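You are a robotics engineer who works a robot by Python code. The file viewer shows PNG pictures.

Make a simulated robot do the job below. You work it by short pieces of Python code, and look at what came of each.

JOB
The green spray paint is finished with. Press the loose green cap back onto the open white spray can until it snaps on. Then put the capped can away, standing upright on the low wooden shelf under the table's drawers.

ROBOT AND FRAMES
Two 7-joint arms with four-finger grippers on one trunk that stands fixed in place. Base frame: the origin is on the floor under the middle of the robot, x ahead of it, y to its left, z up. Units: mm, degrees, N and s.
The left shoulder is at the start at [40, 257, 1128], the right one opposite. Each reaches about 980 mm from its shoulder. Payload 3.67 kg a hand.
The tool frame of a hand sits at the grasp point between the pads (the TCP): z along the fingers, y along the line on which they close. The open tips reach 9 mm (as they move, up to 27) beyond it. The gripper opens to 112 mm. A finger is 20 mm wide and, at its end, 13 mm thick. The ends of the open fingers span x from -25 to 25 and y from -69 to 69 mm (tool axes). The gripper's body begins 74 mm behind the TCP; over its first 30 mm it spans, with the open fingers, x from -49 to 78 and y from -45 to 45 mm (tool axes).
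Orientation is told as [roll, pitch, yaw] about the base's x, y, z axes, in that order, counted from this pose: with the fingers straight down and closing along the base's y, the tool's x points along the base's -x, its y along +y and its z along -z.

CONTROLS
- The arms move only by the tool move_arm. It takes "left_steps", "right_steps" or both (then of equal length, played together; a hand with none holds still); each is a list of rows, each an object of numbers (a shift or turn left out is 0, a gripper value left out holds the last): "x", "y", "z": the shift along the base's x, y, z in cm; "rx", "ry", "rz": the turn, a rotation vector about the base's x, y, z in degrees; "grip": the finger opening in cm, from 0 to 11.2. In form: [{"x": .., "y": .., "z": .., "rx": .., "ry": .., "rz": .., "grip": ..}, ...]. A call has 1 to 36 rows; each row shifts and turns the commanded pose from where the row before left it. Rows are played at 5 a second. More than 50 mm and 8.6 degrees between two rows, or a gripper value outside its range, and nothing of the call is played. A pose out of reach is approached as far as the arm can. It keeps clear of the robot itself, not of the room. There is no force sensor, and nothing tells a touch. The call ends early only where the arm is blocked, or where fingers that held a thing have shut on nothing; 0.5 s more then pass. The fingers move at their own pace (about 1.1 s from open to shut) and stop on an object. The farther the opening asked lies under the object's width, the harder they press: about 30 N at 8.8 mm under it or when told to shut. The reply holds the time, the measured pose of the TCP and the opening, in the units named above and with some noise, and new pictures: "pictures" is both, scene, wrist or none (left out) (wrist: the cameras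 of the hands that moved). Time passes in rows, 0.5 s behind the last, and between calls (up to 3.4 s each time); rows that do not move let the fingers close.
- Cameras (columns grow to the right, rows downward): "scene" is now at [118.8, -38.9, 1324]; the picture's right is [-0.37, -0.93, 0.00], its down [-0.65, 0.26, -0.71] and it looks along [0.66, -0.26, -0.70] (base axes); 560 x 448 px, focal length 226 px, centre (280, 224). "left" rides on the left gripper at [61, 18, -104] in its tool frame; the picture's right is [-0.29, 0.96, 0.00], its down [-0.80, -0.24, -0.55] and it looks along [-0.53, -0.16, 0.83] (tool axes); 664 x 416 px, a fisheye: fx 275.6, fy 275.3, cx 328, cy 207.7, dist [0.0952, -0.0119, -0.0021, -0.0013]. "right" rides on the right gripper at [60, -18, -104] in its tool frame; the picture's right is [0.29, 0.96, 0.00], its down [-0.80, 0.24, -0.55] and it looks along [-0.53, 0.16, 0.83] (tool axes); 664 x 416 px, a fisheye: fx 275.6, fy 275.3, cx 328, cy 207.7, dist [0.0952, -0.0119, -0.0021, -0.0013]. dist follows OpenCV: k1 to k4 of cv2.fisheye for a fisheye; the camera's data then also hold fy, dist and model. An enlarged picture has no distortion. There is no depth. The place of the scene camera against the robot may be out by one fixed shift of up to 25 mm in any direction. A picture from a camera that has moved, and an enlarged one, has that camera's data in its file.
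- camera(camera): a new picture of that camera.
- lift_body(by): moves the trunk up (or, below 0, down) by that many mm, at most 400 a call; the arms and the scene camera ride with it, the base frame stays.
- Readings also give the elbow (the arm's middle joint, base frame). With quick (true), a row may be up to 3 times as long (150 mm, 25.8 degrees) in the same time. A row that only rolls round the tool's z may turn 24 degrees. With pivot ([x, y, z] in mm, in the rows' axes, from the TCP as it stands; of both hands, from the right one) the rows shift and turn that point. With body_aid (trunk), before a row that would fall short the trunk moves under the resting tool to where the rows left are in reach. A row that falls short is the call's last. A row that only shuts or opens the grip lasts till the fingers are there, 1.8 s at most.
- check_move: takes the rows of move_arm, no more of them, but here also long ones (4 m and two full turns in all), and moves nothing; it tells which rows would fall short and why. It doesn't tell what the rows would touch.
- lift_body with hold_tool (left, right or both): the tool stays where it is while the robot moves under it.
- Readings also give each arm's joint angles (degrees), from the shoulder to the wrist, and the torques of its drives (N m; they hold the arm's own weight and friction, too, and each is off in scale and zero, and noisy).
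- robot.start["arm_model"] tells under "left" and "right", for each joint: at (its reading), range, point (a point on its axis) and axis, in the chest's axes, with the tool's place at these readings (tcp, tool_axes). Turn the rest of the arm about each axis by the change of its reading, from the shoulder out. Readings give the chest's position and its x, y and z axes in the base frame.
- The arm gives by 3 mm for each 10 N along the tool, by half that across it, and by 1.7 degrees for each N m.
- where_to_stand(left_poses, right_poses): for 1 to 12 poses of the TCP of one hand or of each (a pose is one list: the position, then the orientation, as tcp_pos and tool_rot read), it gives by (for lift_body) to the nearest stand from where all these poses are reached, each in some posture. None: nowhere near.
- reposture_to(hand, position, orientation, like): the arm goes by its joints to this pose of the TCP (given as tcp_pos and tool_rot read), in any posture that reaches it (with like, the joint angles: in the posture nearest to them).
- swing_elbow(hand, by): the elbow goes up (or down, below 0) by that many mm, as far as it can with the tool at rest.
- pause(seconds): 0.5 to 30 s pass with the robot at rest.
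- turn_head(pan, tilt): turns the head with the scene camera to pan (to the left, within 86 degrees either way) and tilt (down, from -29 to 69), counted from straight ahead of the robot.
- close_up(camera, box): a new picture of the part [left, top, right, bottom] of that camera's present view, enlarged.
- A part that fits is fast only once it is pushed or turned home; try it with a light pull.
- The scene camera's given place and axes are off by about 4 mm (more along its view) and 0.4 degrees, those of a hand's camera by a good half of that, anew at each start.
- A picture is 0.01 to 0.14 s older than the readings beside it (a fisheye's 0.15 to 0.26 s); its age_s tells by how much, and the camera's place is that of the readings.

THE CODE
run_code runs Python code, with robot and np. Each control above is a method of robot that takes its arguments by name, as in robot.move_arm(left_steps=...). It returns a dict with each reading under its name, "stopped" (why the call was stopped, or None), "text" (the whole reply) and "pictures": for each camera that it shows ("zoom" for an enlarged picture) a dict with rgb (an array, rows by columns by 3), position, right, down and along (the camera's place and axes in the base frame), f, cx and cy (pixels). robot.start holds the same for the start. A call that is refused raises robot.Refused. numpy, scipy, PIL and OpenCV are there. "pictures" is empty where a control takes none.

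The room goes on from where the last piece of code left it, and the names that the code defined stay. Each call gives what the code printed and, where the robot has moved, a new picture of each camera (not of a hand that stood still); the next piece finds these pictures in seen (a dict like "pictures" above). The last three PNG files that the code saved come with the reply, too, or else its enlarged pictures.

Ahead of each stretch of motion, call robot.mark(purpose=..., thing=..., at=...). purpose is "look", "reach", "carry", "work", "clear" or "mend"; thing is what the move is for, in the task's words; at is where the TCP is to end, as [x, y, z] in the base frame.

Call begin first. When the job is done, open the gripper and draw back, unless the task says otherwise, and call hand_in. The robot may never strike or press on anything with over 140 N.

Request:
begin()

```text
The code runs in /workdir/runs/start0.
t: 0.0
left_tcp_pos: [507.5, 39.0, 1155.5]
left_tool_rot: [0.1, 0.1, 0.0]
left_opening: 112.0
left_joint angles: [101.0, 24.2, -68.4, 92.3, 102.0, -115.2, 72.7]
left_joint torques: [24.97, 0.21, 8.11, -0.35, 0.06, -0.06, -0.04]
left_elbow: [361.9, 373.2, 1203.3]
right_tcp_pos: [391.0, -323.4, 1190.0]
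right_tool_rot: [0.0, 0.0, -0.1]
right_opening: 112.0
right_joint angles: [-1.9, 119.9, 33.8, 116.0, -48.9, 100.8, -140.1]
right_joint torques: [8.72, 10.35, 7.15, -8.39, -0.16, -0.04, 0.08]
right_elbow: [74.0, -549.6, 1319.3]
trunk travel left (down, up): [-248.0, 266.0]
chest position: [5.2, -1.9, 1126.5]
chest axes: [[1.0, 0.0002, -0.0039], [-0.0002, 1.0, 0.0012], [0.0039, -0.0012, 1.0]]
head pan, tilt: [-21.7, 44.2]
at 0 s; pictures: scene, right, left
```

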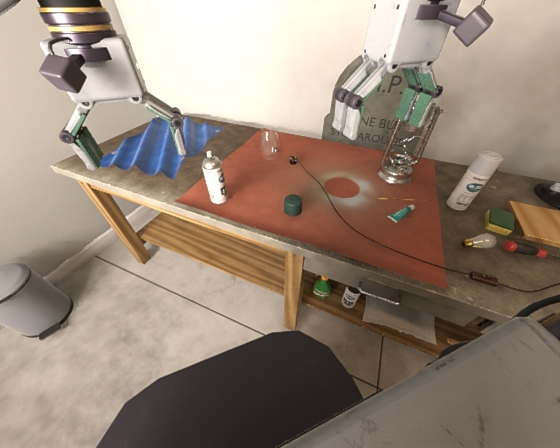

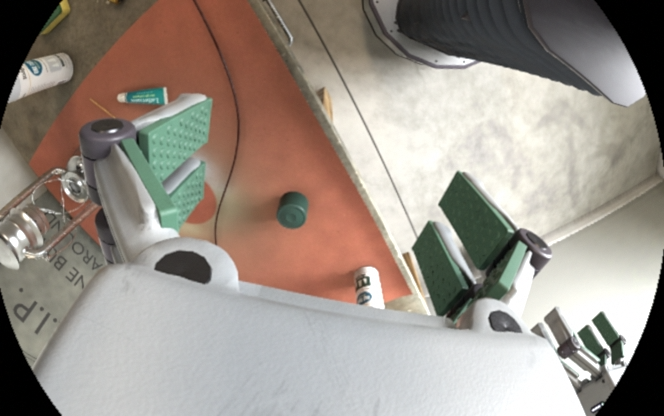

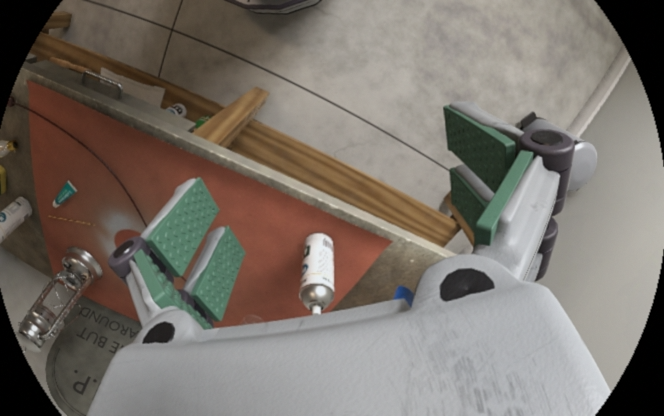

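```python
import json
print(robot.start.keys())
for k,v in robot.start.items():
    if k not in ('pictures','text'): print(k, v)
for c,p in robot.start['pictures'].items():
    print(c,{k:v for k,v in p.items() if k!='rgb'})
from PIL import Image
def save(p,name,scale=1):
    im=Image.fromarray(np.asarray(p['rgb']).astype(np.uint8))
    if scale!=1: im=im.resize((int(im.width*scale),int(im.height*scale)),Image.LANCZOS)
    im.save(name)
z1=robot.close_up(camera='scene',box=[185,135,325,247])['pictures']['zoom']
z2=robot.close_up(camera='scene',box=[40,150,330,382])['pictures']['zoom']
z3=robot.close_up(camera='scene',box=[270,200,520,400])['pictures']['zoom']
print({k:v for k,v in z1.items() if k!='rgb'}, z1['rgb'].shape)
save(z1,'z1.png');save(z2,'z2.png');save(z3,'z3.png')
```

```text
dict_keys(['stopped', 'text', 't', 'left_tcp_pos', 'left_tool_rot', 'left_opening', 'left_joint angles', 'left_joint torques', 'left_elbow', 'right_tcp_pos', 'right_tool_rot', 'right_opening', 'right_joint angles', 'right_joint torques', 'right_elbow', 'trunk travel left (down, up)', 'chest position', 'chest axes', 'head pan, tilt', 'pictures', 'arm_model'])
stopped None
t 0.0
left_tcp_pos [507.5, 39.0, 1155.5]
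left_tool_rot [0.1, 0.1, 0.0]
left_opening 112.0
left_joint angles [101.0, 24.2, -68.4, 92.3, 102.0, -115.2, 72.7]
left_joint torques [24.97, 0.21, 8.11, -0.35, 0.06, -0.06, -0.04]
left_elbow [361.9, 373.2, 1203.3]
right_tcp_pos [391.0, -323.4, 1190.0]
right_tool_rot [0.0, 0.0, -0.1]
right_opening 112.0
right_joint angles [-1.9, 119.9, 33.8, 116.0, -48.9, 100.8, -140.1]
right_joint torques [8.72, 10.35, 7.15, -8.39, -0.16, -0.04, 0.08]
right_elbow [74.0, -549.6, 1319.3]
trunk travel left (down, up) [-248.0, 266.0]
chest position [5.2, -1.9, 1126.5]
chest axes [[1.0, 0.0002, -0.0039], [-0.0002, 1.0, 0.0012], [0.0039, -0.0012, 1.0]]
head pan, tilt [-21.7, 44.2]
arm_model {'left': {'at': [100.99, 24.21, -68.39, 92.28, 102.02, -115.22, 72.69], 'range': [[-66.0, 170.0], [-23.0, 147.0], [-147.0, 147.0], [2.0, 144.0], [-164.0, 164.0], [-115.0, 115.0], [-172.0, 172.0]], 'point': [[35.6, 182.5, 0.8], [35.6, 257.9, 0.7], [129.9, 301.2, 19.4], [359.8, 374.7, 77.0], [423.2, 276.6, 138.2], [495.5, 42.1, 254.8], [495.9, 42.0, 199.8]], 'axis': [[0.0, -1.0, 0.0012], [-0.1945, 0.0012, 0.9809], [-0.8946, -0.4103, -0.1769], [0.329, -0.337, -0.8821], [-0.2665, 0.863, -0.4291], [-0.9546, -0.2978, -0.0062], [-0.0069, 0.0014, 1.0]], 'slides': [False, False, False, False, False, False, False], 'tcp': [497.1, 41.8, 33.3], 'tool_axes': [[-1.0, -0.0002, -0.0069], [-0.0002, 1.0, -0.0014], [0.0069, -0.0014, -1.0]]}, 'right': {'at': [-1.89, 119.86, 33.79, 116.04, -48.95, 100.82, -140.07], 'range': [[-66.0, 170.0], [-23.0, 147.0], [-147.0, 147.0], [2.0, 144.0], [-164.0, 164.0], [-115.0, 115.0], [-172.0, 172.0]], 'point': [[35.6, -179.7, 1.3], [35.6, -255.2, 1.4], [37.1, -346.5, 54.0], [68.0, -550.8, 191.4], [176.6, -491.5, 237.0], [381.1, -320.4, 289.2], [381.5, -320.5, 234.2]], 'axis': [[0.0, -1.0, 0.0012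], [-0.9996, 0.0, 0.0291], [0.0145, -0.8667, 0.4987], [-0.535, 0.4146, 0.7361], [0.7526, 0.6298, 0.1922], [-0.6409, 0.7676, -0.0059], [0.0072, -0.0017, -1.0]], 'slides': [False, False, False, False, False, False, False], 'tcp': [382.7, -320.8, 67.7], 'tool_axes': [[-1.0, 0.0012, -0.0072], [0.0012, 1.0, -0.0017], [0.0072, -0.0017, -1.0]]}}
scene {'position': array([ 118.8,  -38.9, 1324. ]), 'right': array([-3.699e-01, -9.291e-01,  3.000e-04]), 'down': array([-0.6508,  0.2589, -0.7137]), 'along': array([ 0.663 , -0.2642, -0.7004]), 'f': 225.5, 'cx': 280.0, 'cy': 224.0, 'age_s': 0.111}
right {'position': array([ 330.8, -342.5, 1294.1]), 'right': array([-0.2876,  0.9578,  0.0013]), 'down': array([0.7974, 0.2387, 0.5542]), 'along': array([ 0.5305,  0.1604, -0.8324]), 'f': 275.6, 'cx': 328.0, 'cy': 207.7, 'fy': 275.3, 'dist': array([ 0.0952, -0.0119, -0.0021, -0.0013]), 'model': 'fisheye', 'age_s': 0.171}
left {'position': array([ 445.6,   57.4, 1259.5]), 'right': array([2.880e-01, 9.576e-01, 5.000e-04]), 'down': array([ 0.7974, -0.2401,  0.5536]), 'along': array([ 0.5302, -0.1591, -0.8328]), 'f': 275.6, 'cx': 328.0, 'cy': 207.7, 'fy': 275.3, 'dist': array([ 0.0952, -0.0119, -0.0021, -0.0013]), 'model': 'fisheye', 'age_s': 0.231}
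{'position': array([ 118.8,  -38.9, 1324. ]), 'right': array([-3.699e-01, -9.291e-01,  3.000e-04]), 'down': array([-0.6508,  0.2589, -0.7137]), 'along': array([ 0.663 , -0.2642, -0.7004]), 'f': 901.8, 'cx': 380.0, 'cy': 356.0, 'age_s': 0.111} (448, 560, 3)
at 0 s; pictures: z1.png, z2.png, z3.png
```

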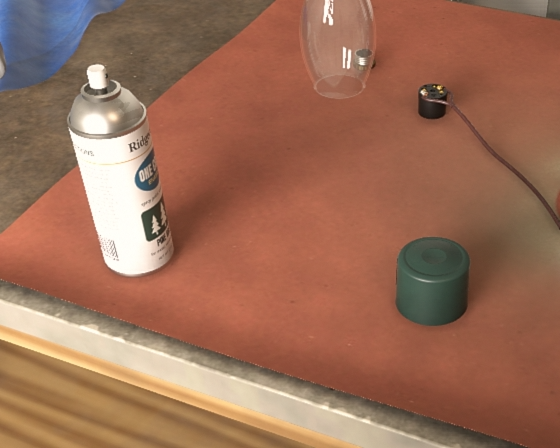

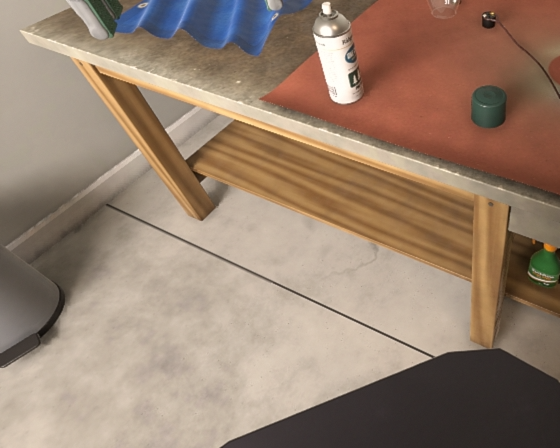

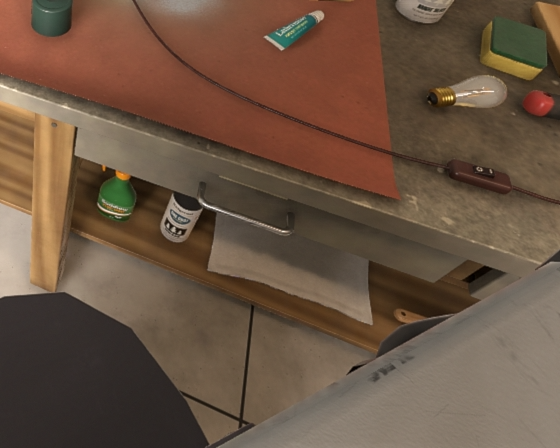

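```python
S0=robot.start['pictures']
zr=robot.close_up(camera='right',box=[240,160,420,320])['pictures']['zoom']
zl=robot.close_up(camera='left',box=[250,210,390,330])['pictures']['zoom']
zl2=robot.close_up(camera='left',box=[20,0,300,190])['pictures']['zoom']
for z in (zr,zl,zl2): print({k:v for k,v in z.items() if k!='rgb'}, z['rgb'].shape)
save(zr,'z1.png');save(zl,'z2.png');save(zl2,'z3.png')
```

```text
{'position': array([ 330.8, -342.5, 1294.1]), 'right': array([-0.2876,  0.9578,  0.0013]), 'down': array([0.7974, 0.2387, 0.5542]), 'along': array([ 0.5305,  0.1604, -0.8324]), 'f': 949.0, 'cx': 324.2, 'cy': 209.3, 'age_s': 0.171} (664, 664, 3)
{'position': array([ 445.6,   57.4, 1259.5]), 'right': array([2.880e-01, 9.576e-01, 5.000e-04]), 'down': array([ 0.7974, -0.2401,  0.5536]), 'along': array([ 0.5302, -0.1591, -0.8328]), 'f': 1223.2, 'cx': 370.9, 'cy': 35.4, 'age_s': 0.231} (664, 664, 3)
{'position': array([ 445.6,   57.4, 1259.5]), 'right': array([2.880e-01, 9.576e-01, 5.000e-04]), 'down': array([ 0.7974, -0.2401,  0.5536]), 'along': array([ 0.5302, -0.1591, -0.8328]), 'f': 319.2, 'cx': 684.4, 'cy': 684.4, 'age_s': 0.231} (664, 664, 3)
at 0 s; pictures: z1.png, z2.png, z3.png
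```

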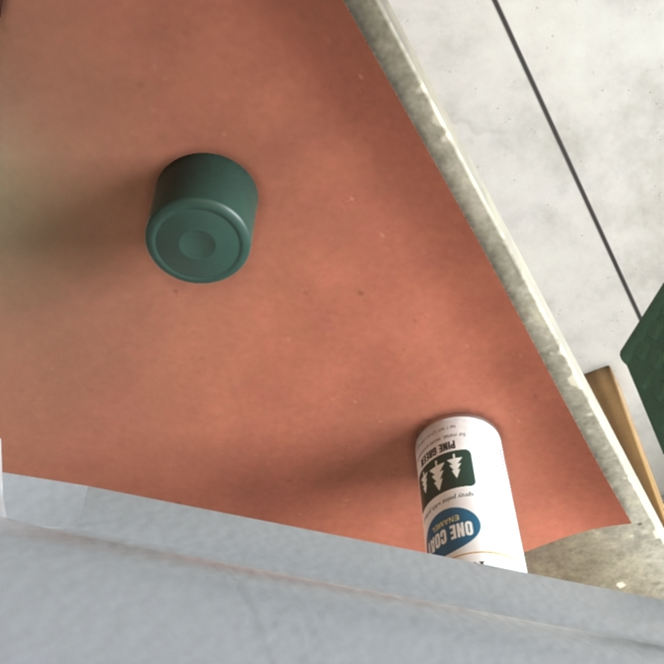

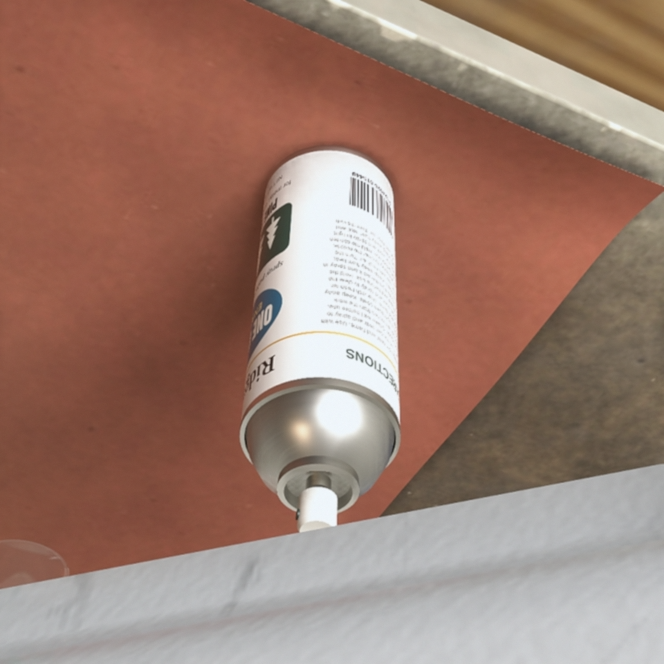

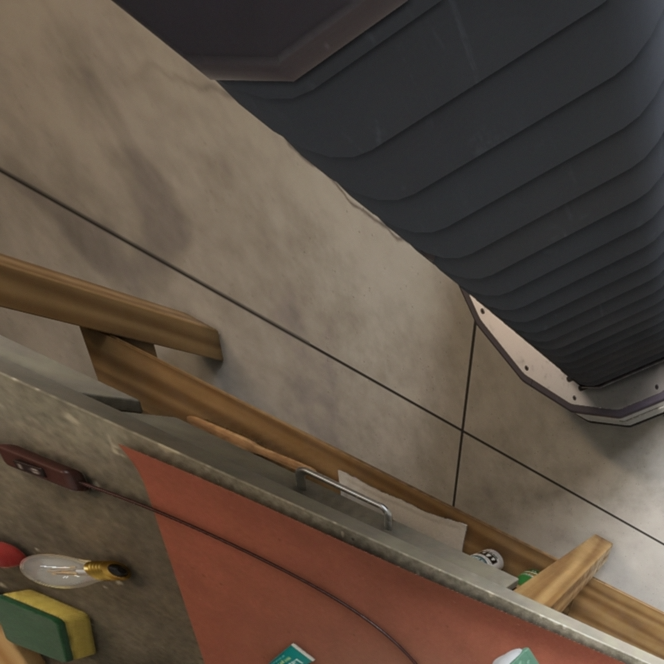

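```python
import cv2
from scipy.spatial.transform import Rotation as Rot
from scipy.optimize import least_squares
np.set_printoptions(precision=1,suppress=True)
def ray(p,u,v):
    if p.get('model')=='fisheye':
        K=np.array([[p['f'],0,p['cx']],[0,p['fy'],p['cy']],[0,0,1.]])
        x,y=cv2.fisheye.undistortPoints(np.array([[[u,v]]],float),K,np.array(p['dist'],float))[0,0]
    else:
        x,y=(u-p['cx'])/p['f'],(v-p['cy'])/p['f']
    d=x*np.array(p['right'])+y*np.array(p['down'])+np.array(p['along'])
    return np.array(p['position'],float),d/np.linalg.norm(d)
def proj(p,X):
    X=np.atleast_2d(X)-np.array(p['position'])
    c=np.stack([X@p['right'],X@p['down'],X@p['along']],1)
    if p.get('model')=='fisheye':
        r=np.hypot(c[:,0],c[:,1]);th=np.arctan2(r,c[:,2]);k=p['dist']
        td=th*(1+k[0]*th**2+k[1]*th**4+k[2]*th**6+k[3]*th**8)
        return np.stack([p['cx']+p['f']*td*c[:,0]/r,p['cy']+p['fy']*td*c[:,1]/r],1)
    return np.stack([p['cx']+p['f']*c[:,0]/c[:,2],p['cy']+p['f']*c[:,1]/c[:,2]],1)
def tri(*obs):
    A=np.zeros((3,3));b=np.zeros(3);R=[]
    for p,u,v in obs:
        o,d=ray(p,u,v);M=np.eye(3)-np.outer(d,d);A+=M;b+=M@o;R.append((o,M))
    X=np.linalg.solve(A,b)
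    return X,[round(float(np.linalg.norm(M@(X-o))),1) for o,M in R]
def onz(p,u,v,z):
    o,d=ray(p,u,v);return o+d*(z-o[2])/d[2]
print('cap top',tri((z1,433.5,256),(zr,197,245)))
print('mat corner',tri((z2,261,99),(zr,632,523),(zl,668,186)))
print('mat corner hands',tri((zr,632,523),(zl,668,186)))
print('mat corner R',tri((z3,400,200),(zl2,122,447)))
print('nozzle base',tri((z1,99,88),(zl,318,497)))
print('midleg bottom',tri((z3,55,292),(zl2,596,535)), onz(z3,55,292,0), onz(z3,30,281,0),onz(zl2,596,535,0),onz(zl2,613,544,0))
print('cloth L',tri((z3,208,270),(zl2,467,524)))
print('cloth R',tri((z3,373,324),(zl2,339,470)))
print('handle L',tri((z3,200,202),(zl2,388,510)))
print('handle R',tri((z3,290,233),(zl2,302,471)))
```

```text
cap top (array([ 679. , -316.5,  830.1]), [5.2, 5.2])
mat corner (array([871.1,  81.6, 795.7]), [3.3, 1.5, 2.9])
mat corner hands (array([874.4,  84.3, 790.4]), [0.3, 0.3])
mat corner R (array([ 234.8, -554.2,  799.3]), [2.9, 2.9])
nozzle base (array([824.3, -76.9, 970.1]), [0.8, 0.8])
midleg bottom (array([ 531.7, -290.9,   36.3]), [1.1, 1.1]) [ 542.9 -296.9    0. ] [ 591.4 -248.5    0. ] [ 534.7 -302.4    0. ] [ 580.2 -255.8    0. ]
cloth L (array([ 384.7, -568.6,  249.9]), [1.3, 1.3])
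cloth R (array([ 177.7, -811.8,  242.9]), [2.5, 2.5])
handle L (array([ 358.3, -400.1,  689.8]), [2.1, 2.1])
handle R (array([ 278.6, -488.3,  683.2]), [2.3, 2.3])
at 0 s; pictures: none, as the robot has not moved
```

```python
z4=robot.close_up(camera='scene',box=[275,245,385,333])['pictures']['zoom']
z5=robot.close_up(camera='scene',box=[390,270,520,374])['pictures']['zoom']
zl3=robot.close_up(camera='left',box=[140,60,300,180])['pictures']['zoom']
save(z4,'z1.png',2);save(z5,'z2.png',2);save(zl3,'z3.png',1.5)
```

```text
at 0 s; pictures: z1.png, z2.png, z3.png
```

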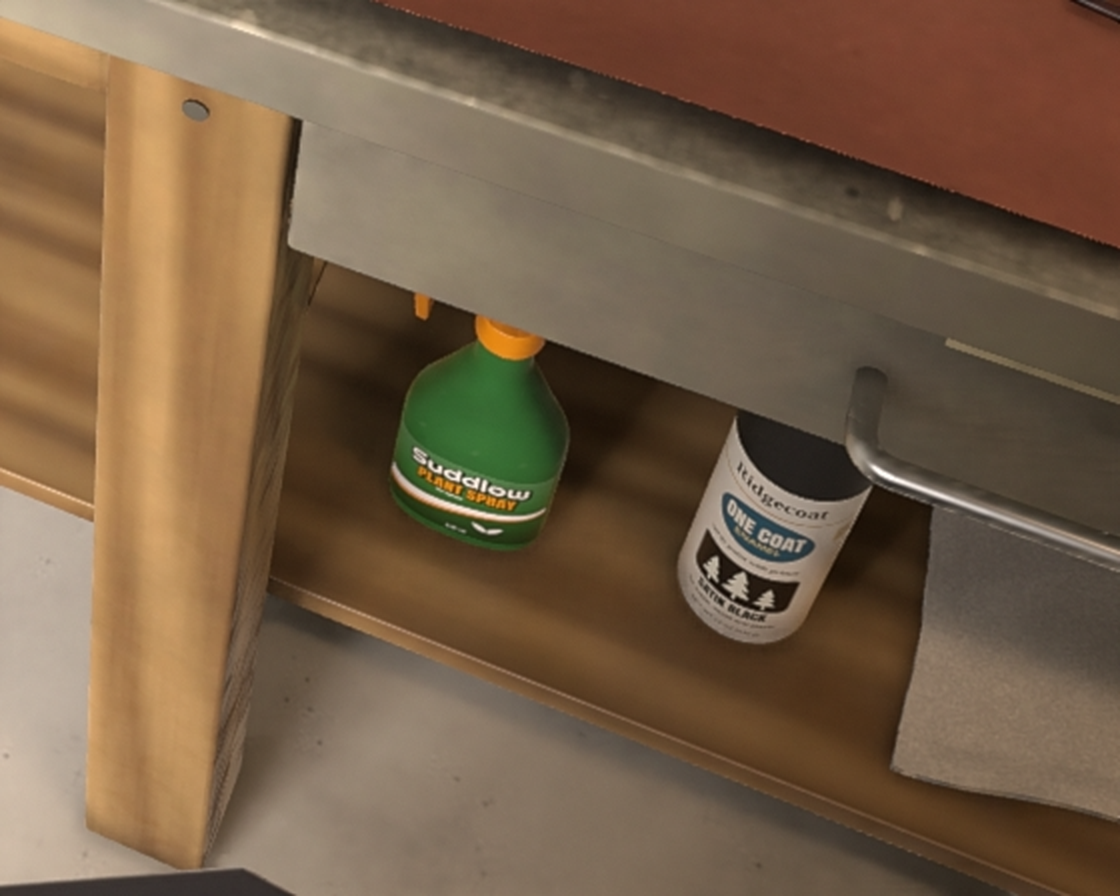

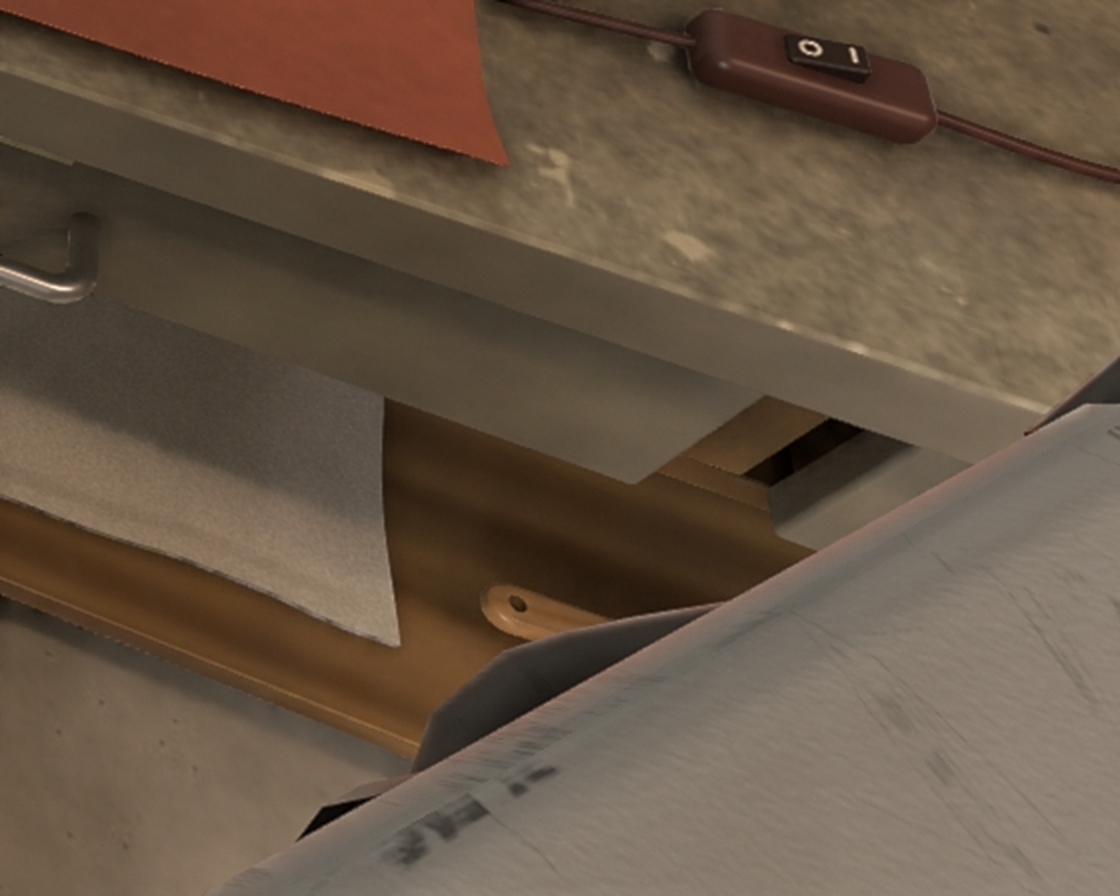

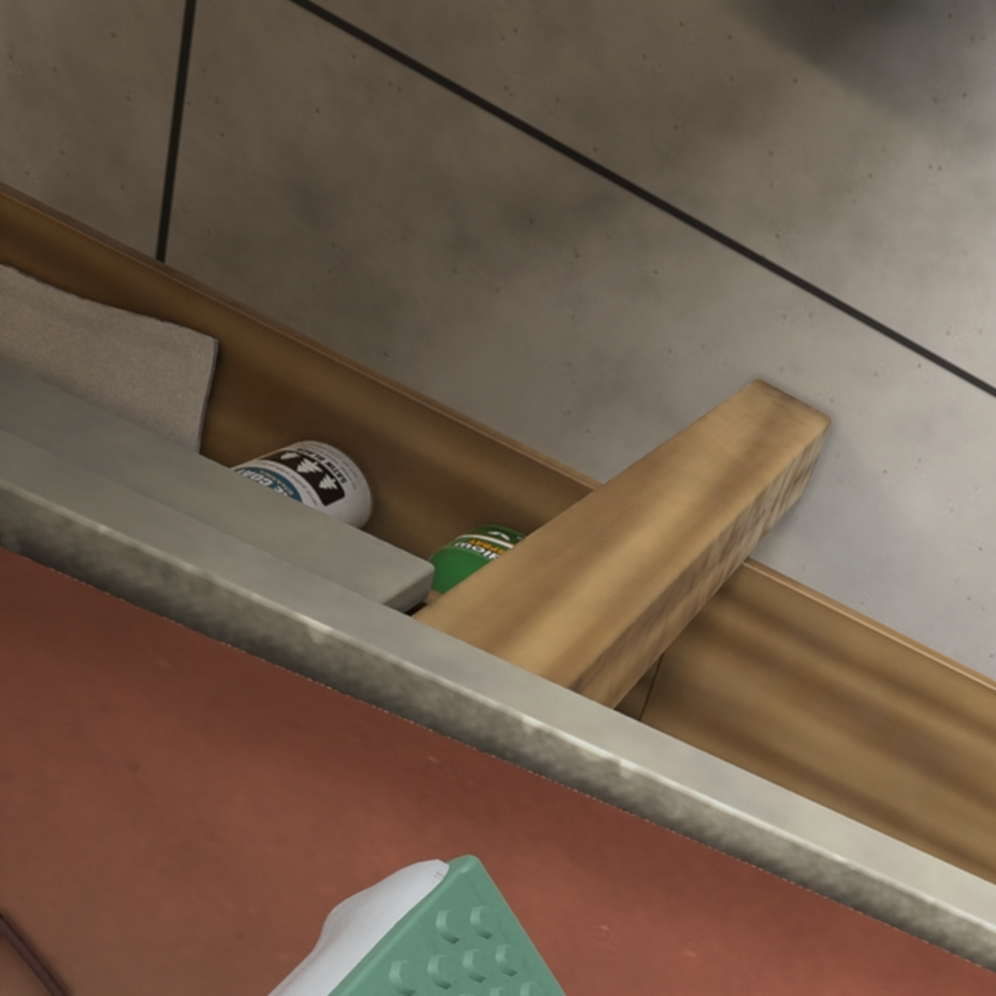

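```python
z6=robot.close_up(camera='scene',box=[370,180,510,292])['pictures']['zoom']
zr2=robot.close_up(camera='right',box=[70,20,200,150])['pictures']['zoom']
zl4=robot.close_up(camera='left',box=[10,150,120,260])['pictures']['zoom']
save(z6,'z1.png',2);save(zr2,'z2.png',1.5);save(zl4,'z3.png',1.5)
```

```text
at 0 s; pictures: z1.png, z2.png, z3.png
```

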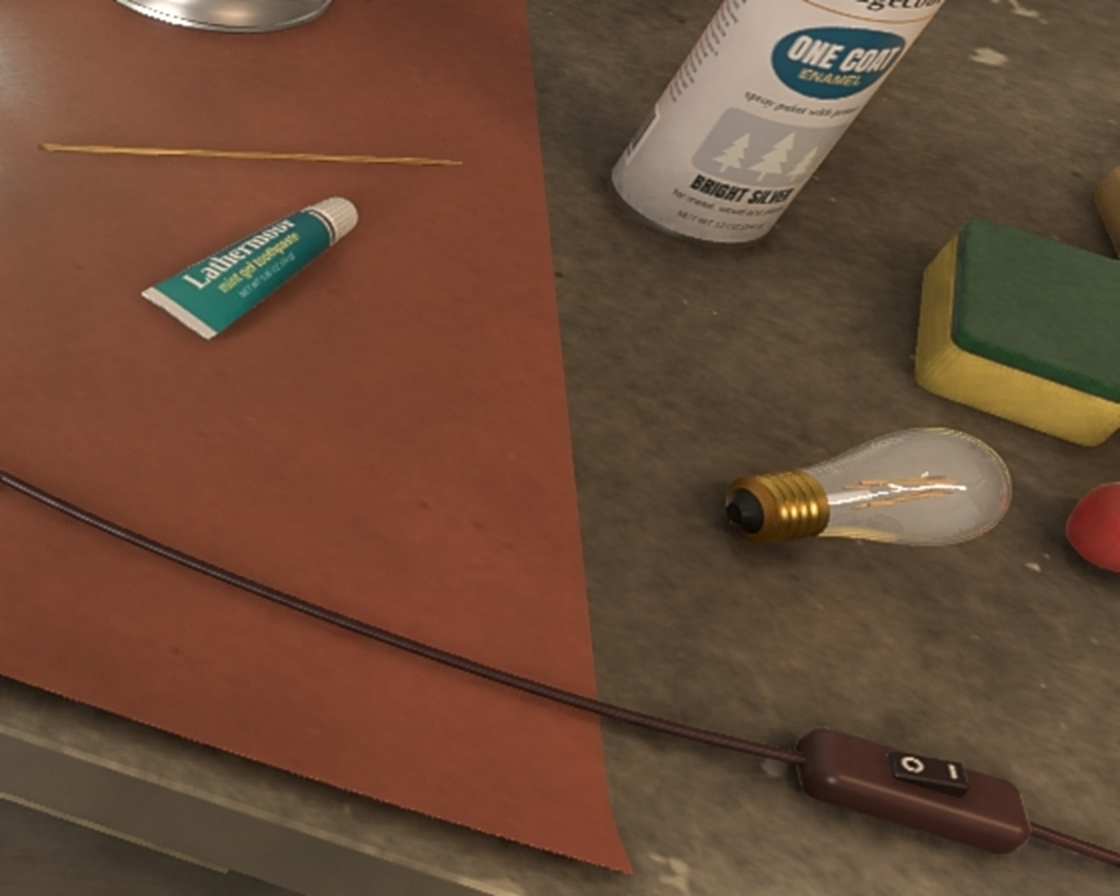

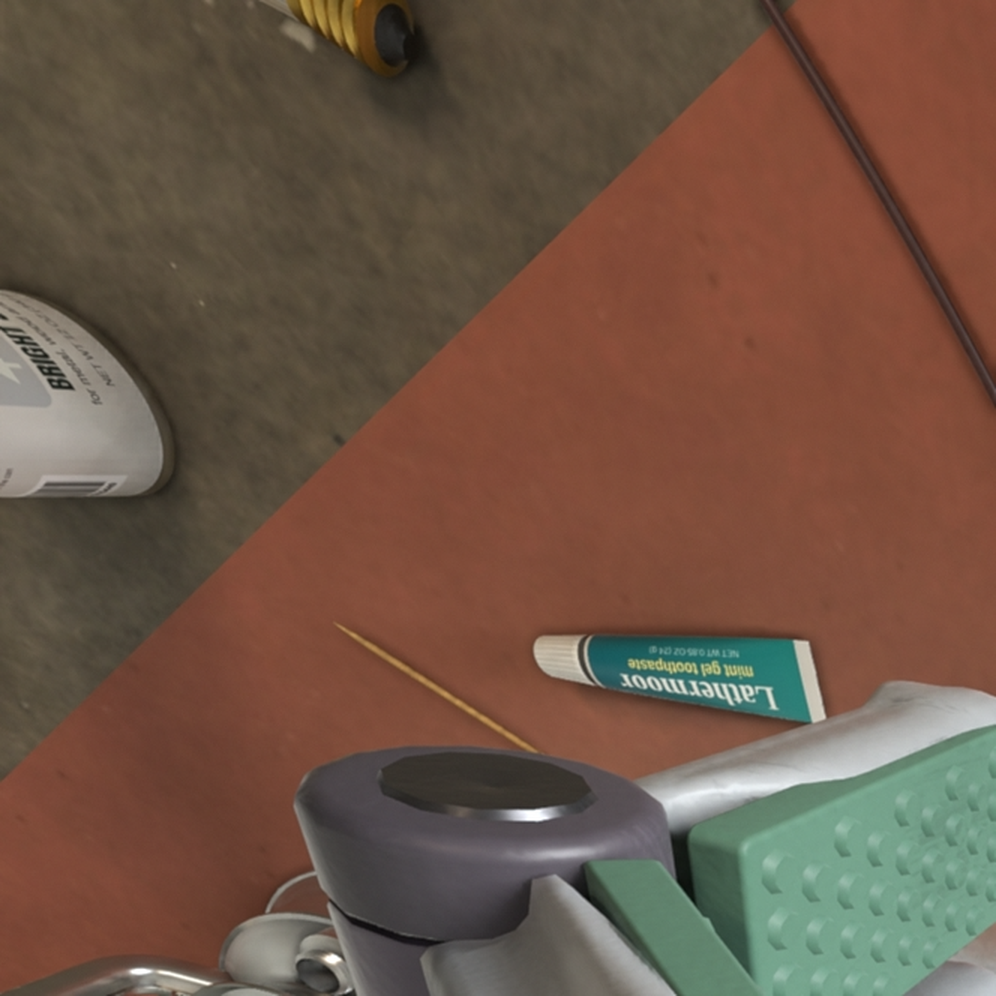

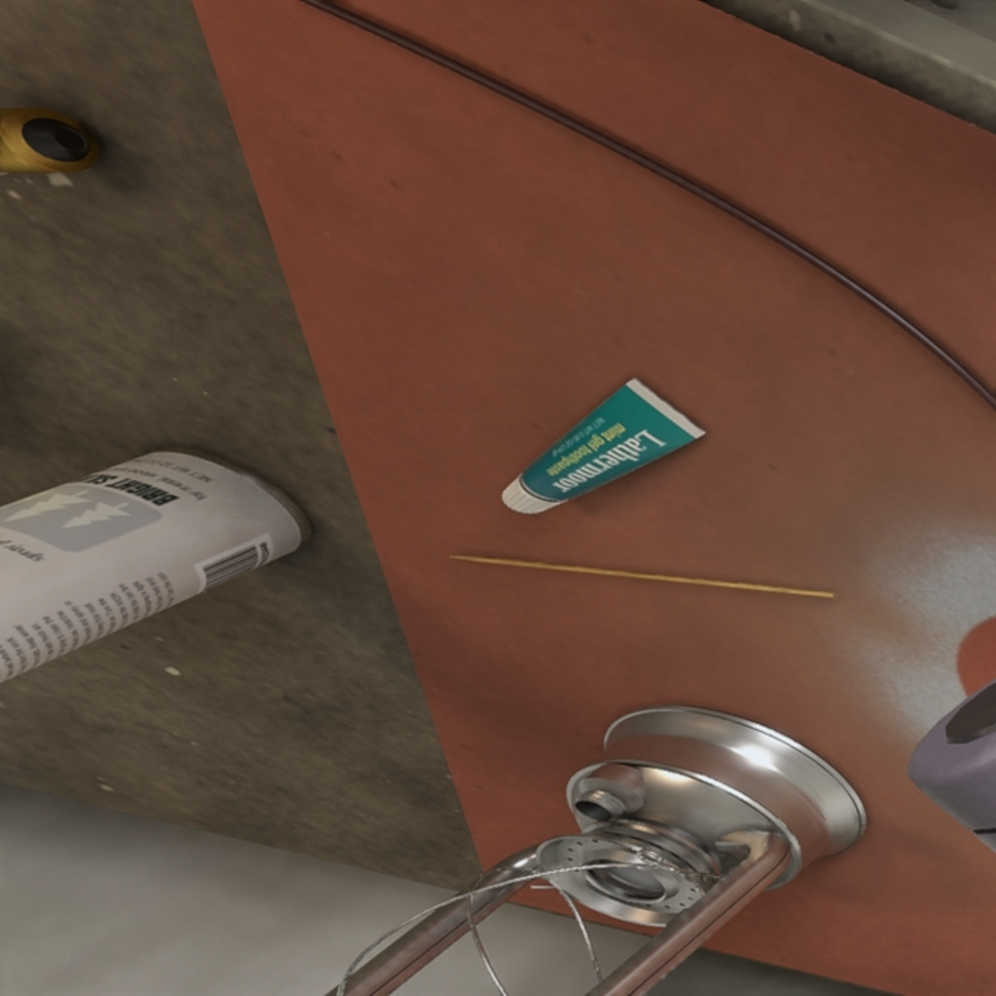

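```python
z7=robot.close_up(camera='scene',box=[270,180,364,255])['pictures']['zoom']
z8=robot.close_up(camera='scene',box=[170,140,264,215])['pictures']['zoom']
zr3=robot.close_up(camera='right',box=[230,0,380,150])['pictures']['zoom']
save(z7,'z1.png',2);save(z8,'z2.png',2);save(zr3,'z3.png',1.5)
```

```text
at 0 s; pictures: z1.png, z2.png, z3.png
```

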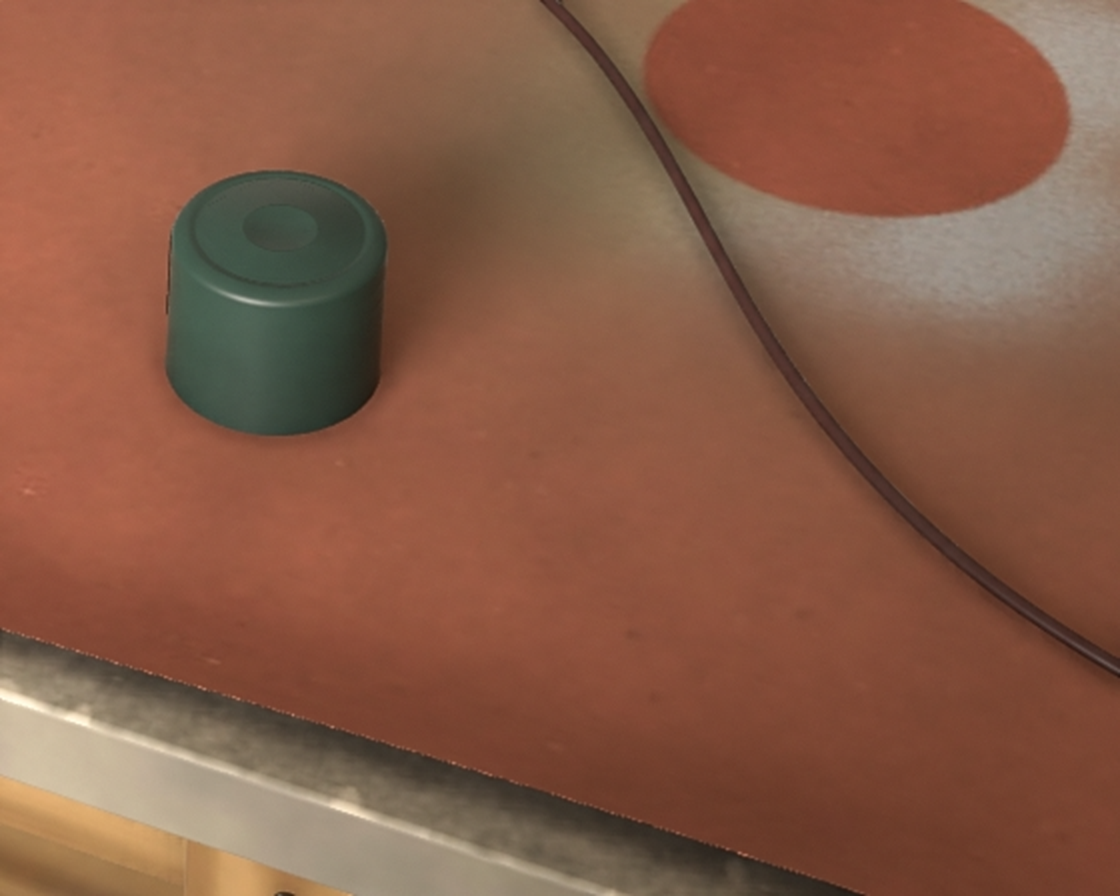

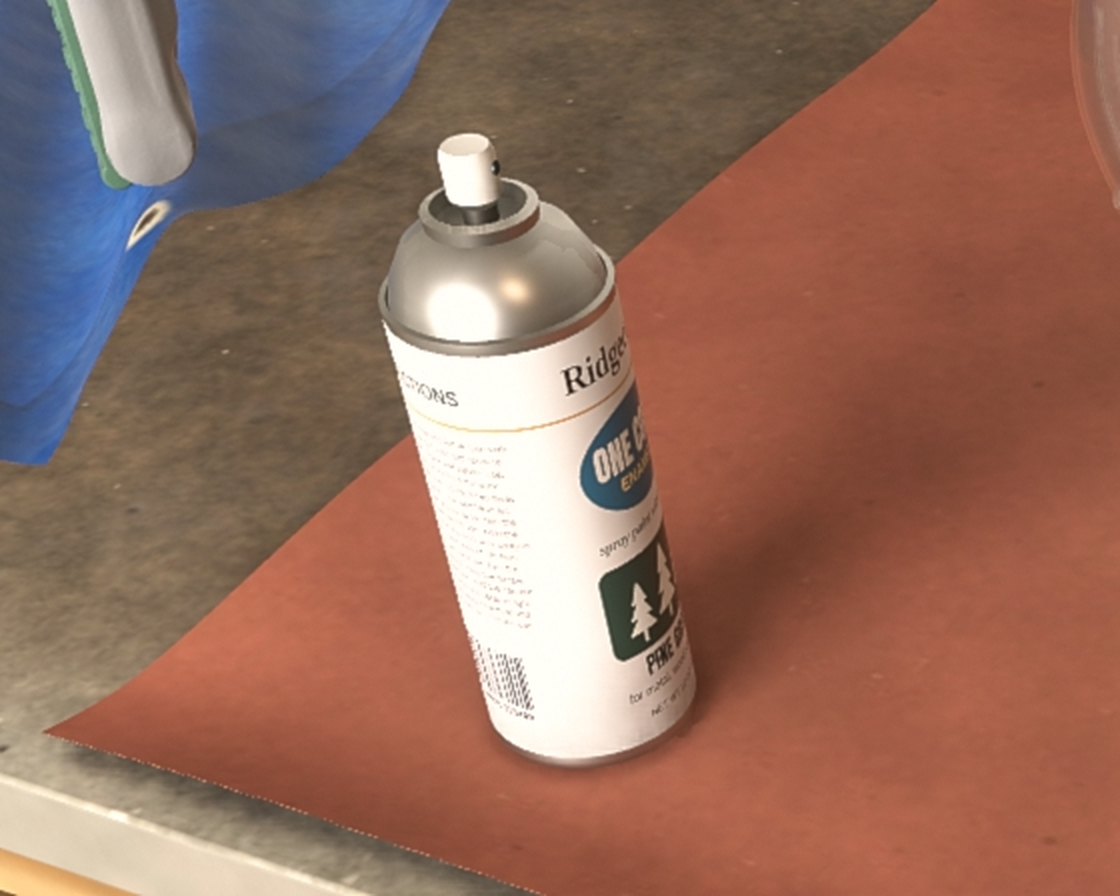

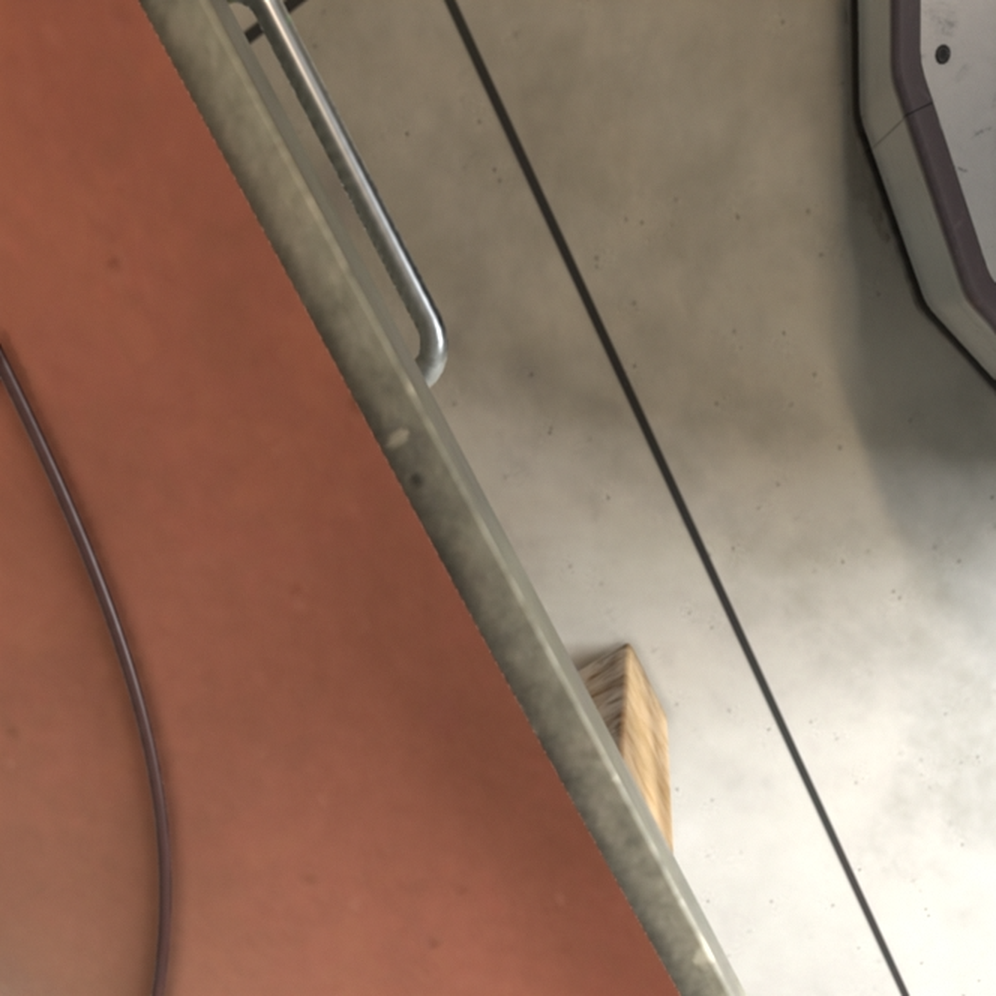

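```python
def sc(u,v,s): return ((u+.5)/s-.5,(v+.5)/s-.5)
def O(cam,p,u,v,s=1): return (cam,p)+sc(u,v,s)
PTS={
 'captop':[O('scene',z7,281,227,2),O('right',zr,197,245)],
 'matL':[O('scene',z8,44,733,2),O('right',zr,633,523),O('left',zl,668,186)],
 'matR':[O('scene',z6,634,874,2),O('left',zl2,122,447)],
 'tip':[O('scene',z6,462,162,2),O('right',zr2,334,623,1.5),O('left',zl4,449,556,1.5)],
 'tip2':[O('scene',z6,41,147,2),O('left',zl4,834,595,1.5)],
 'tube1':[O('scene',z6,209,338,2),O('right',zr2,807,641,1.5),O('left',zl4,635,379,1.5)],
 'tube2':[O('scene',z6,141,294,2),O('right',zr2,826,720,1.5),O('left',zl4,705,433,1.5)],
 'speck':[O('scene',z6,715,313,2),O('right',zr2,202,302,1.5),O('left',zl4,175,380,1.5)],
 'dark':[O('scene',z6,557,272,2),O('right',zr2,338,440,1.5)],
 'chip1':[O('scene',z4,895,208,2),O('right',zr3,398,437,1.5),O('left',zl4,795,19,1.5)],
 'chip2':[O('scene',z7,347,797,2),O('right',zr3,702,958,1.5),O('left',zl3,317,634,1.5)],
 'leg1':[O('scene',z4,203,872,2),O('right',zr3,628,644,1.5),O('left',zl3,757,378,1.5)],
 'leg2':[O('scene',z4,86,828,2),O('right',zr3,667,716,1.5),O('left',zl3,831,418,1.5)],
 'clothL':[O('scene',z4,892,769,2),O('left',zl3,218,339,1.5)],
 'clothR':[O('scene',z5,400,646,2),O('left',zl2,339,470)],
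 'drawerc':[O('scene',z4,289,247,2),O('left',zl3,433,564,1.5)],
 'cross':[O('scene',z3,242,424),O('left',zl2,464,431)],
}
KZ={'leg1':0,'leg2':0,'cross':0}
def corr(p,c):
    # c: shift (3, camera axes; base axes for the scene), rotation (3, deg, camera axes)
    R=np.stack([p['right'],p['down'],p['along']],1)
    q=dict(p);R2=R@Rot.from_rotvec(np.radians(c[3:6])).as_matrix()
    q['position']=np.array(p['position'])+R@c[:3]
    q['right'],q['down'],q['along']=R2.T
    return q
CAMS=['scene','left','right']
def bundle(PTS,KZ):
    names=list(PTS)
    X0=np.array([tri(*[o[1:] for o in PTS[n]])[0] for n in names])
    sig=np.r_[[14]*3,[.4]*3,[2.5]*3,[.25]*3,[2.5]*3,[.25]*3]
    def res(x):
        r=list(x[:18]/sig);X=x[18:].reshape(-1,3)
        for n,P in zip(names,X):
            for cam,p,u,v in PTS[n]:
                i=CAMS.index(cam);o,d=ray(corr(p,x[6*i:6*i+6]),u,v)
                e=(P-o)/np.linalg.norm(P-o)
                r+=list(np.cross(e,d)/0.001)
            if n in KZ: r.append((P[2]-KZ[n])/2)
        return np.array(r)
    s=least_squares(res,np.r_[np.zeros(18),X0.ravel()],loss='soft_l1')
    return {c:s.x[6*i:6*i+6] for i,c in enumerate(CAMS)},dict(zip(names,s.x[18:].reshape(-1,3))),s
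CAL,XX,s=bundle(PTS,KZ)
np.set_printoptions(precision=2,suppress=True)
print(CAL,s.cost,np.abs(s.fun[18:]).max())
for n in XX: print(n,XX[n])
```

```text
{'scene': array([13.1 ,  6.12, -7.14,  0.  , -0.26, -0.12]), 'left': array([-0.47, -0.45, -0.39,  0.09, -0.05,  0.29]), 'right': array([ 0.14,  1.05,  0.62,  0.1 , -0.15, -0.12])} 29.926672652306287 7.147784122471995
captop [ 671.8  -320.36  832.78]
matL [874.01  83.18 789.44]
matR [ 225.27 -572.73  785.85]
tip [ 532.79 -824.13  783.04]
tip2 [ 617.59 -644.85  781.84]
tube1 [ 480.45 -624.88  782.58]
tube2 [ 513.94 -618.95  782.02]
speck [ 414.79 -834.96  787.07]
dark [ 457.45 -802.5   781.94]
chip1 [ 374.41 -410.92  779.16]
chip2 [ 506.69 -268.56  779.  ]
leg1 [ 528.66 -301.51    0.57]
leg2 [ 574.85 -252.69    0.29]
clothL [ 380.7  -583.81  224.39]
clothR [ 167.84 -827.08  223.16]
drawerc [ 513.47 -298.31  630.74]
cross [ 138.89 -562.74   -1.03]
at 0 s; pictures: none, as the robot has not moved
```

```python
def C(cam,p): return corr(p,CAL[cam])
d=XX['chip2']-XX['chip1'];print(np.degrees(np.arctan2(d[1],d[0])))
e1=onz(C('scene',z4),*sc(280,580,2),220);e2=onz(C('scene',z5),*sc(410,742,2),220);e3=onz(C('scene',z2),190,163,220)
print(e1,e2,e3); d=e3-e2;ang=np.arctan2(d[1],d[0]);print(np.degrees(ang))
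T=np.array([np.cos(ang),np.sin(ang),0]);N=np.array([np.sin(ang),-np.cos(ang),0]);Z=np.array([0,0,1.])
def tn(P): return np.array([P@T,P@N,P[2]])
def ftn(t,n,z): return t*T+n*N+z*Z
for n in XX: print(n,tn(XX[n]))
print('edge',tn(e1),tn(e2),tn(e3))
def plan(pics,z,t0,t1,n0,n1,s=1.0):
    tt,nn=np.meshgrid(np.arange(t1,t0,-1/s),np.arange(n1,n0,-1/s))
    P=tt[...,None]*T+nn[...,None]*N+z*Z
    out=np.zeros(tt.shape+(3,),np.uint8)
    for p in pics:
        uv=proj(p,P.reshape(-1,3)).reshape(tt.shape+(2,)).astype(np.float32)
        im=np.asarray(p['rgb']).astype(np.uint8)
        m=(uv[...,0]>=0)&(uv[...,0]<im.shape[1]-1)&(uv[...,1]>=0)&(uv[...,1]<im.shape[0]-1)
        out[m]=cv2.remap(im,uv[...,0],uv[...,1],cv2.INTER_LINEAR)[m]
    for t in range(int(np.ceil(t0/100))*100,t1,100):
        x=int((t1-t)*s);cv2.line(out,(x,0),(x,out.shape[0]),(0,255,255),1);cv2.putText(out,str(t),(x+2,12),0,.45,(255,255,0),1)
    for n in range(int(np.ceil(n0/100))*100,n1,100):
        y=int((n1-n)*s);cv2.line(out,(0,y),(out.shape[1],y),(0,255,255),1);cv2.putText(out,str(n),(2,y-2),0,.45,(255,255,0),1)
    return out
Image.fromarray(plan([C('scene',p) for p in (S0['scene'],z2,z3,z4,z5)],220,-700,500,500,1100,1.2)).save('z1.png')
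print('shoulders',tn(np.array([40,-257,1128.])),tn(np.array([40,257,1128.])))
print('table edge',tn(onz(C('scene',z7),*sc(347,808,2),780)),tn(onz(C('scene',z5),*sc(855,350,2),780)))
print('handle',tn(tri((C('scene',z4),*sc(870,462,2)),(C('right',zr3),*sc(433,345,1.5)),(C('left',zl2),388,510))[0]))
```

```text
47.10235011690658
[ 575.45 -355.22  220.  ] [ 132.52 -797.21  220.  ] [1408.63  459.81  220.  ]
44.56815510638386
captop [253.78 699.67 832.78]
matL [681.03 554.09 789.44]
matR [-241.43  566.11  785.85]
tip [-198.77  961.01  783.04]
tip2 [-12.55 892.8  781.84]
tube1 [-96.24 782.33 782.58]
tube2 [-68.21 801.61 782.02]
speck [-290.43  885.92  787.07]
dark [-237.26  892.73  781.94]
chip1 [-21.63 555.49 779.16]
chip2 [172.51 546.9  779.  ]
leg1 [165.04 585.79   0.57]
leg2 [232.2  583.43   0.29]
clothL [-138.47  683.07  224.39]
clothR [-460.84  707.    223.16]
drawerc [156.47 572.85 630.74]
cross [-295.95  498.37   -1.03]
edge [160.68 656.9  220.  ] [-465.04  660.94  220.  ] [1326.21  660.94  220.  ]
shoulders [-151.85  211.16 1128.  ] [ 208.85 -155.02 1128.  ]
table edge [170.83 542.39 780.  ] [-329.85  544.79  780.  ]
handle [-43.46 545.62 667.44]
at 0 s; pictures: z1.png
```

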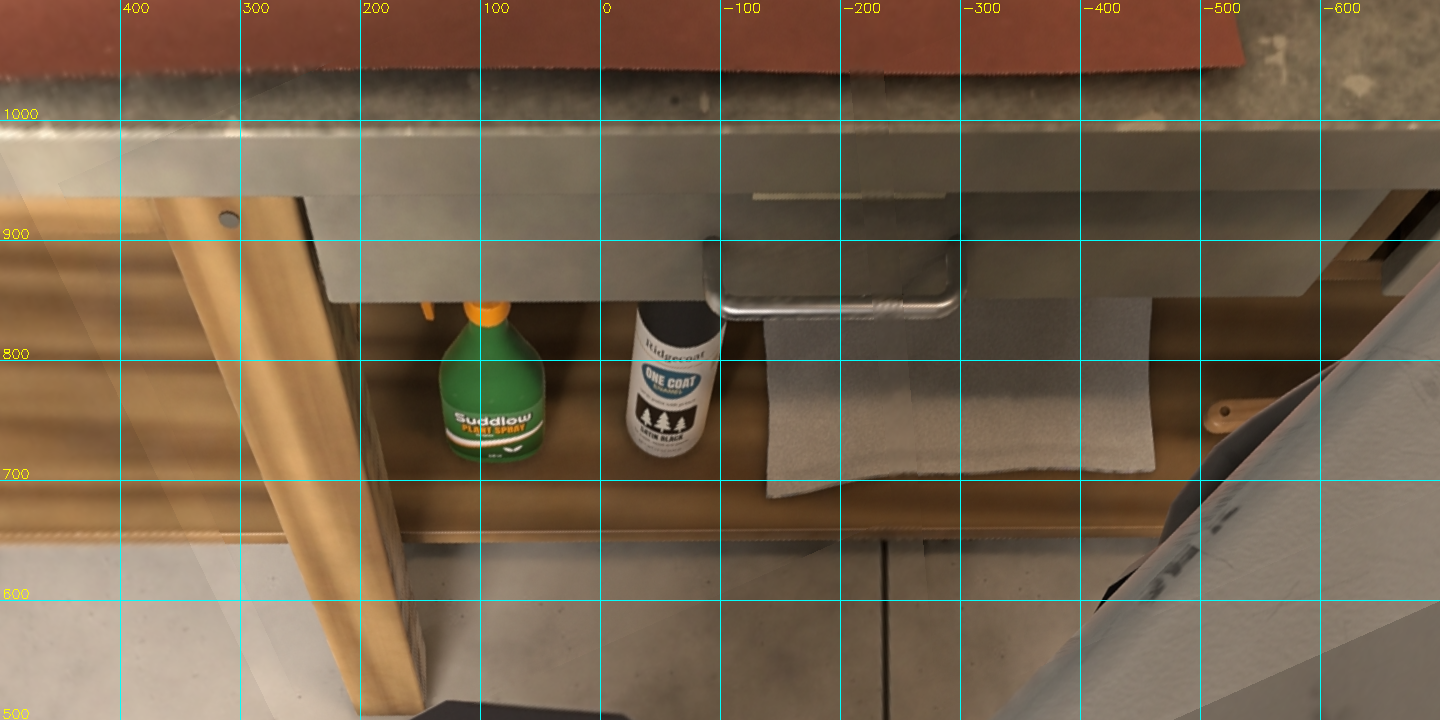

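```python
def circ(c,r,z,n=360,R=None):
    a=np.linspace(0,2*np.pi,n)
    return np.stack([c[0]+r*np.cos(a),c[1]+r*np.sin(a),np.full(n,z)],1)
def overlay(p,curves,name,s=2,box=None):
    im=cv2.resize(np.asarray(p['rgb']).astype(np.uint8),None,fx=s,fy=s,interpolation=cv2.INTER_CUBIC)
    for X in curves:
        uv=(proj(p,X)+.5)*s-.5
        for q in uv[::4]:
            if np.all(np.abs(q)<5000): cv2.circle(im,(int(round(q[0])),int(round(q[1]))),1,(255,255,0),-1)
    if box: im=im[box[1]:box[3],box[0]:box[2]]
    if name: Image.fromarray(im).save(name)
    return im
def rres(p,pts,s,c,r,z):
    return [np.linalg.norm(onz(p,*sc(u,v,s),z)[:2]-c)-r for u,v in pts]
def sres(p,pts,s,c,r):
    out=[]
    for u,v in pts:
        o,d=ray(p,*sc(u,v,s));d2=d[:2]/np.linalg.norm(d[:2]);w=c-o[:2]
        out.append(abs(w[0]*d2[1]-w[1]*d2[0])-r)
    return out
def f(x):
    c=x[:2];r=x[2];z=x[3]
    return rres(C('scene',z7),[(166,368),(180,400),(220,426),(275,436),(330,425),(368,398),(381,370)],2,c,r,z)+rres(C('right',zr),[(157,183),(175,161),(206,152.5),(235,162),(253,182),(258,200)],1,c,r,z)
s=least_squares(f,[672,-320,33,781]);print('cap',s.x,s.fun)
capfit=s.x
def f(x):
    c=x[:2];r=x[2];z=x[3]
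    return (rres(C('scene',z8),[(495,735),(530,760),(575,768),(630,760),(675,735),(694,705)],2,c,r,781)
     +rres(C('left',zl),[(280,165),(305,149),(330,145),(360,152),(385,175)],1,c,r,781)
     +rres(C('right',zr),[(420,430),(440,416),(462,413),(485,419)],1,c,r,781)
     +sres(C('scene',z8),[(411,440),(470,645),(640,400),(682,610)],2,c,r)
     +sres(C('left',zl),[(260,230),(246,370),(396,230),(399,370)],1,c,r)
     +sres(C('right',zr),[(418,470),(425,540),(506,460),(524,560)],1,c,r)
     +rres(C('scene',z8),[(384,321),(420,348),(475,357),(540,346),(590,322),(615,290)],2,c,r,z)
     +rres(C('left',zl),[(242,414),(270,389),(320,377),(370,391),(398,418)],1,c,r,z))
s=least_squares(f,[820,-80,33,935]);print('can',s.x,s.fun)
canfit=s.x
print('nozzle top', [onz(C('scene',z8),*sc(465,144,2),z) for z in (975,980,985)])
print('right leg',tn(onz(C('left',zl2),221,330,0)),tn(onz(C('left',zl2),222,360,0)))
print('shelf back',tn(onz(C('scene',z2),237,121,220)))
print('brush',tn(onz(C('left',zl2),188,419,230)),tn(onz(C('left',zl2),312,472,230)))
zl5=robot.close_up(camera='left',box=[25,25,125,100])['pictures']['zoom'];save(zl5,'z1.png',1.5)
Image.fromarray(plan([C('left',p) for p in (zl2,zl5,zl3)],220,-1400,300,500,1000,0.9)).save('z2.png')
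```

```text
cap [ 672.47 -320.05   33.03  779.07] [-0.19  0.27  0.21  0.12 -0.38 -0.22  0.58 -0.13 -0.34  0.44 -0.01 -0.45
  0.11]
can [836.65 -83.37  33.02 928.99] [ 0.69  0.06  0.24  0.55  0.08 -0.84 -0.91 -0.19  0.08 -0.49 -1.77  0.27
  0.4  -0.28 -0.67  1.26  0.46  0.01 -0.16  0.82  0.42  0.32 -0.12 -0.38
 -0.25  0.79 -0.78 -0.15 -0.19  0.44 -0.34 -0.55 -0.15  0.98  0.27  0.73
 -0.53 -0.09]
nozzle top [array([837.43, -83.84, 975.  ]), array([826.96, -83.32, 980.  ]), array([816.49, -82.8 , 985.  ])]
right leg [-902.99  585.08    0.  ] [-913.8   657.48    0.  ]
shelf back [1340.58  894.05  220.  ]
brush [-779.61  759.69  230.  ] [-518.87  743.33  230.  ]
at 0 s; pictures: z1.png, z2.png
```

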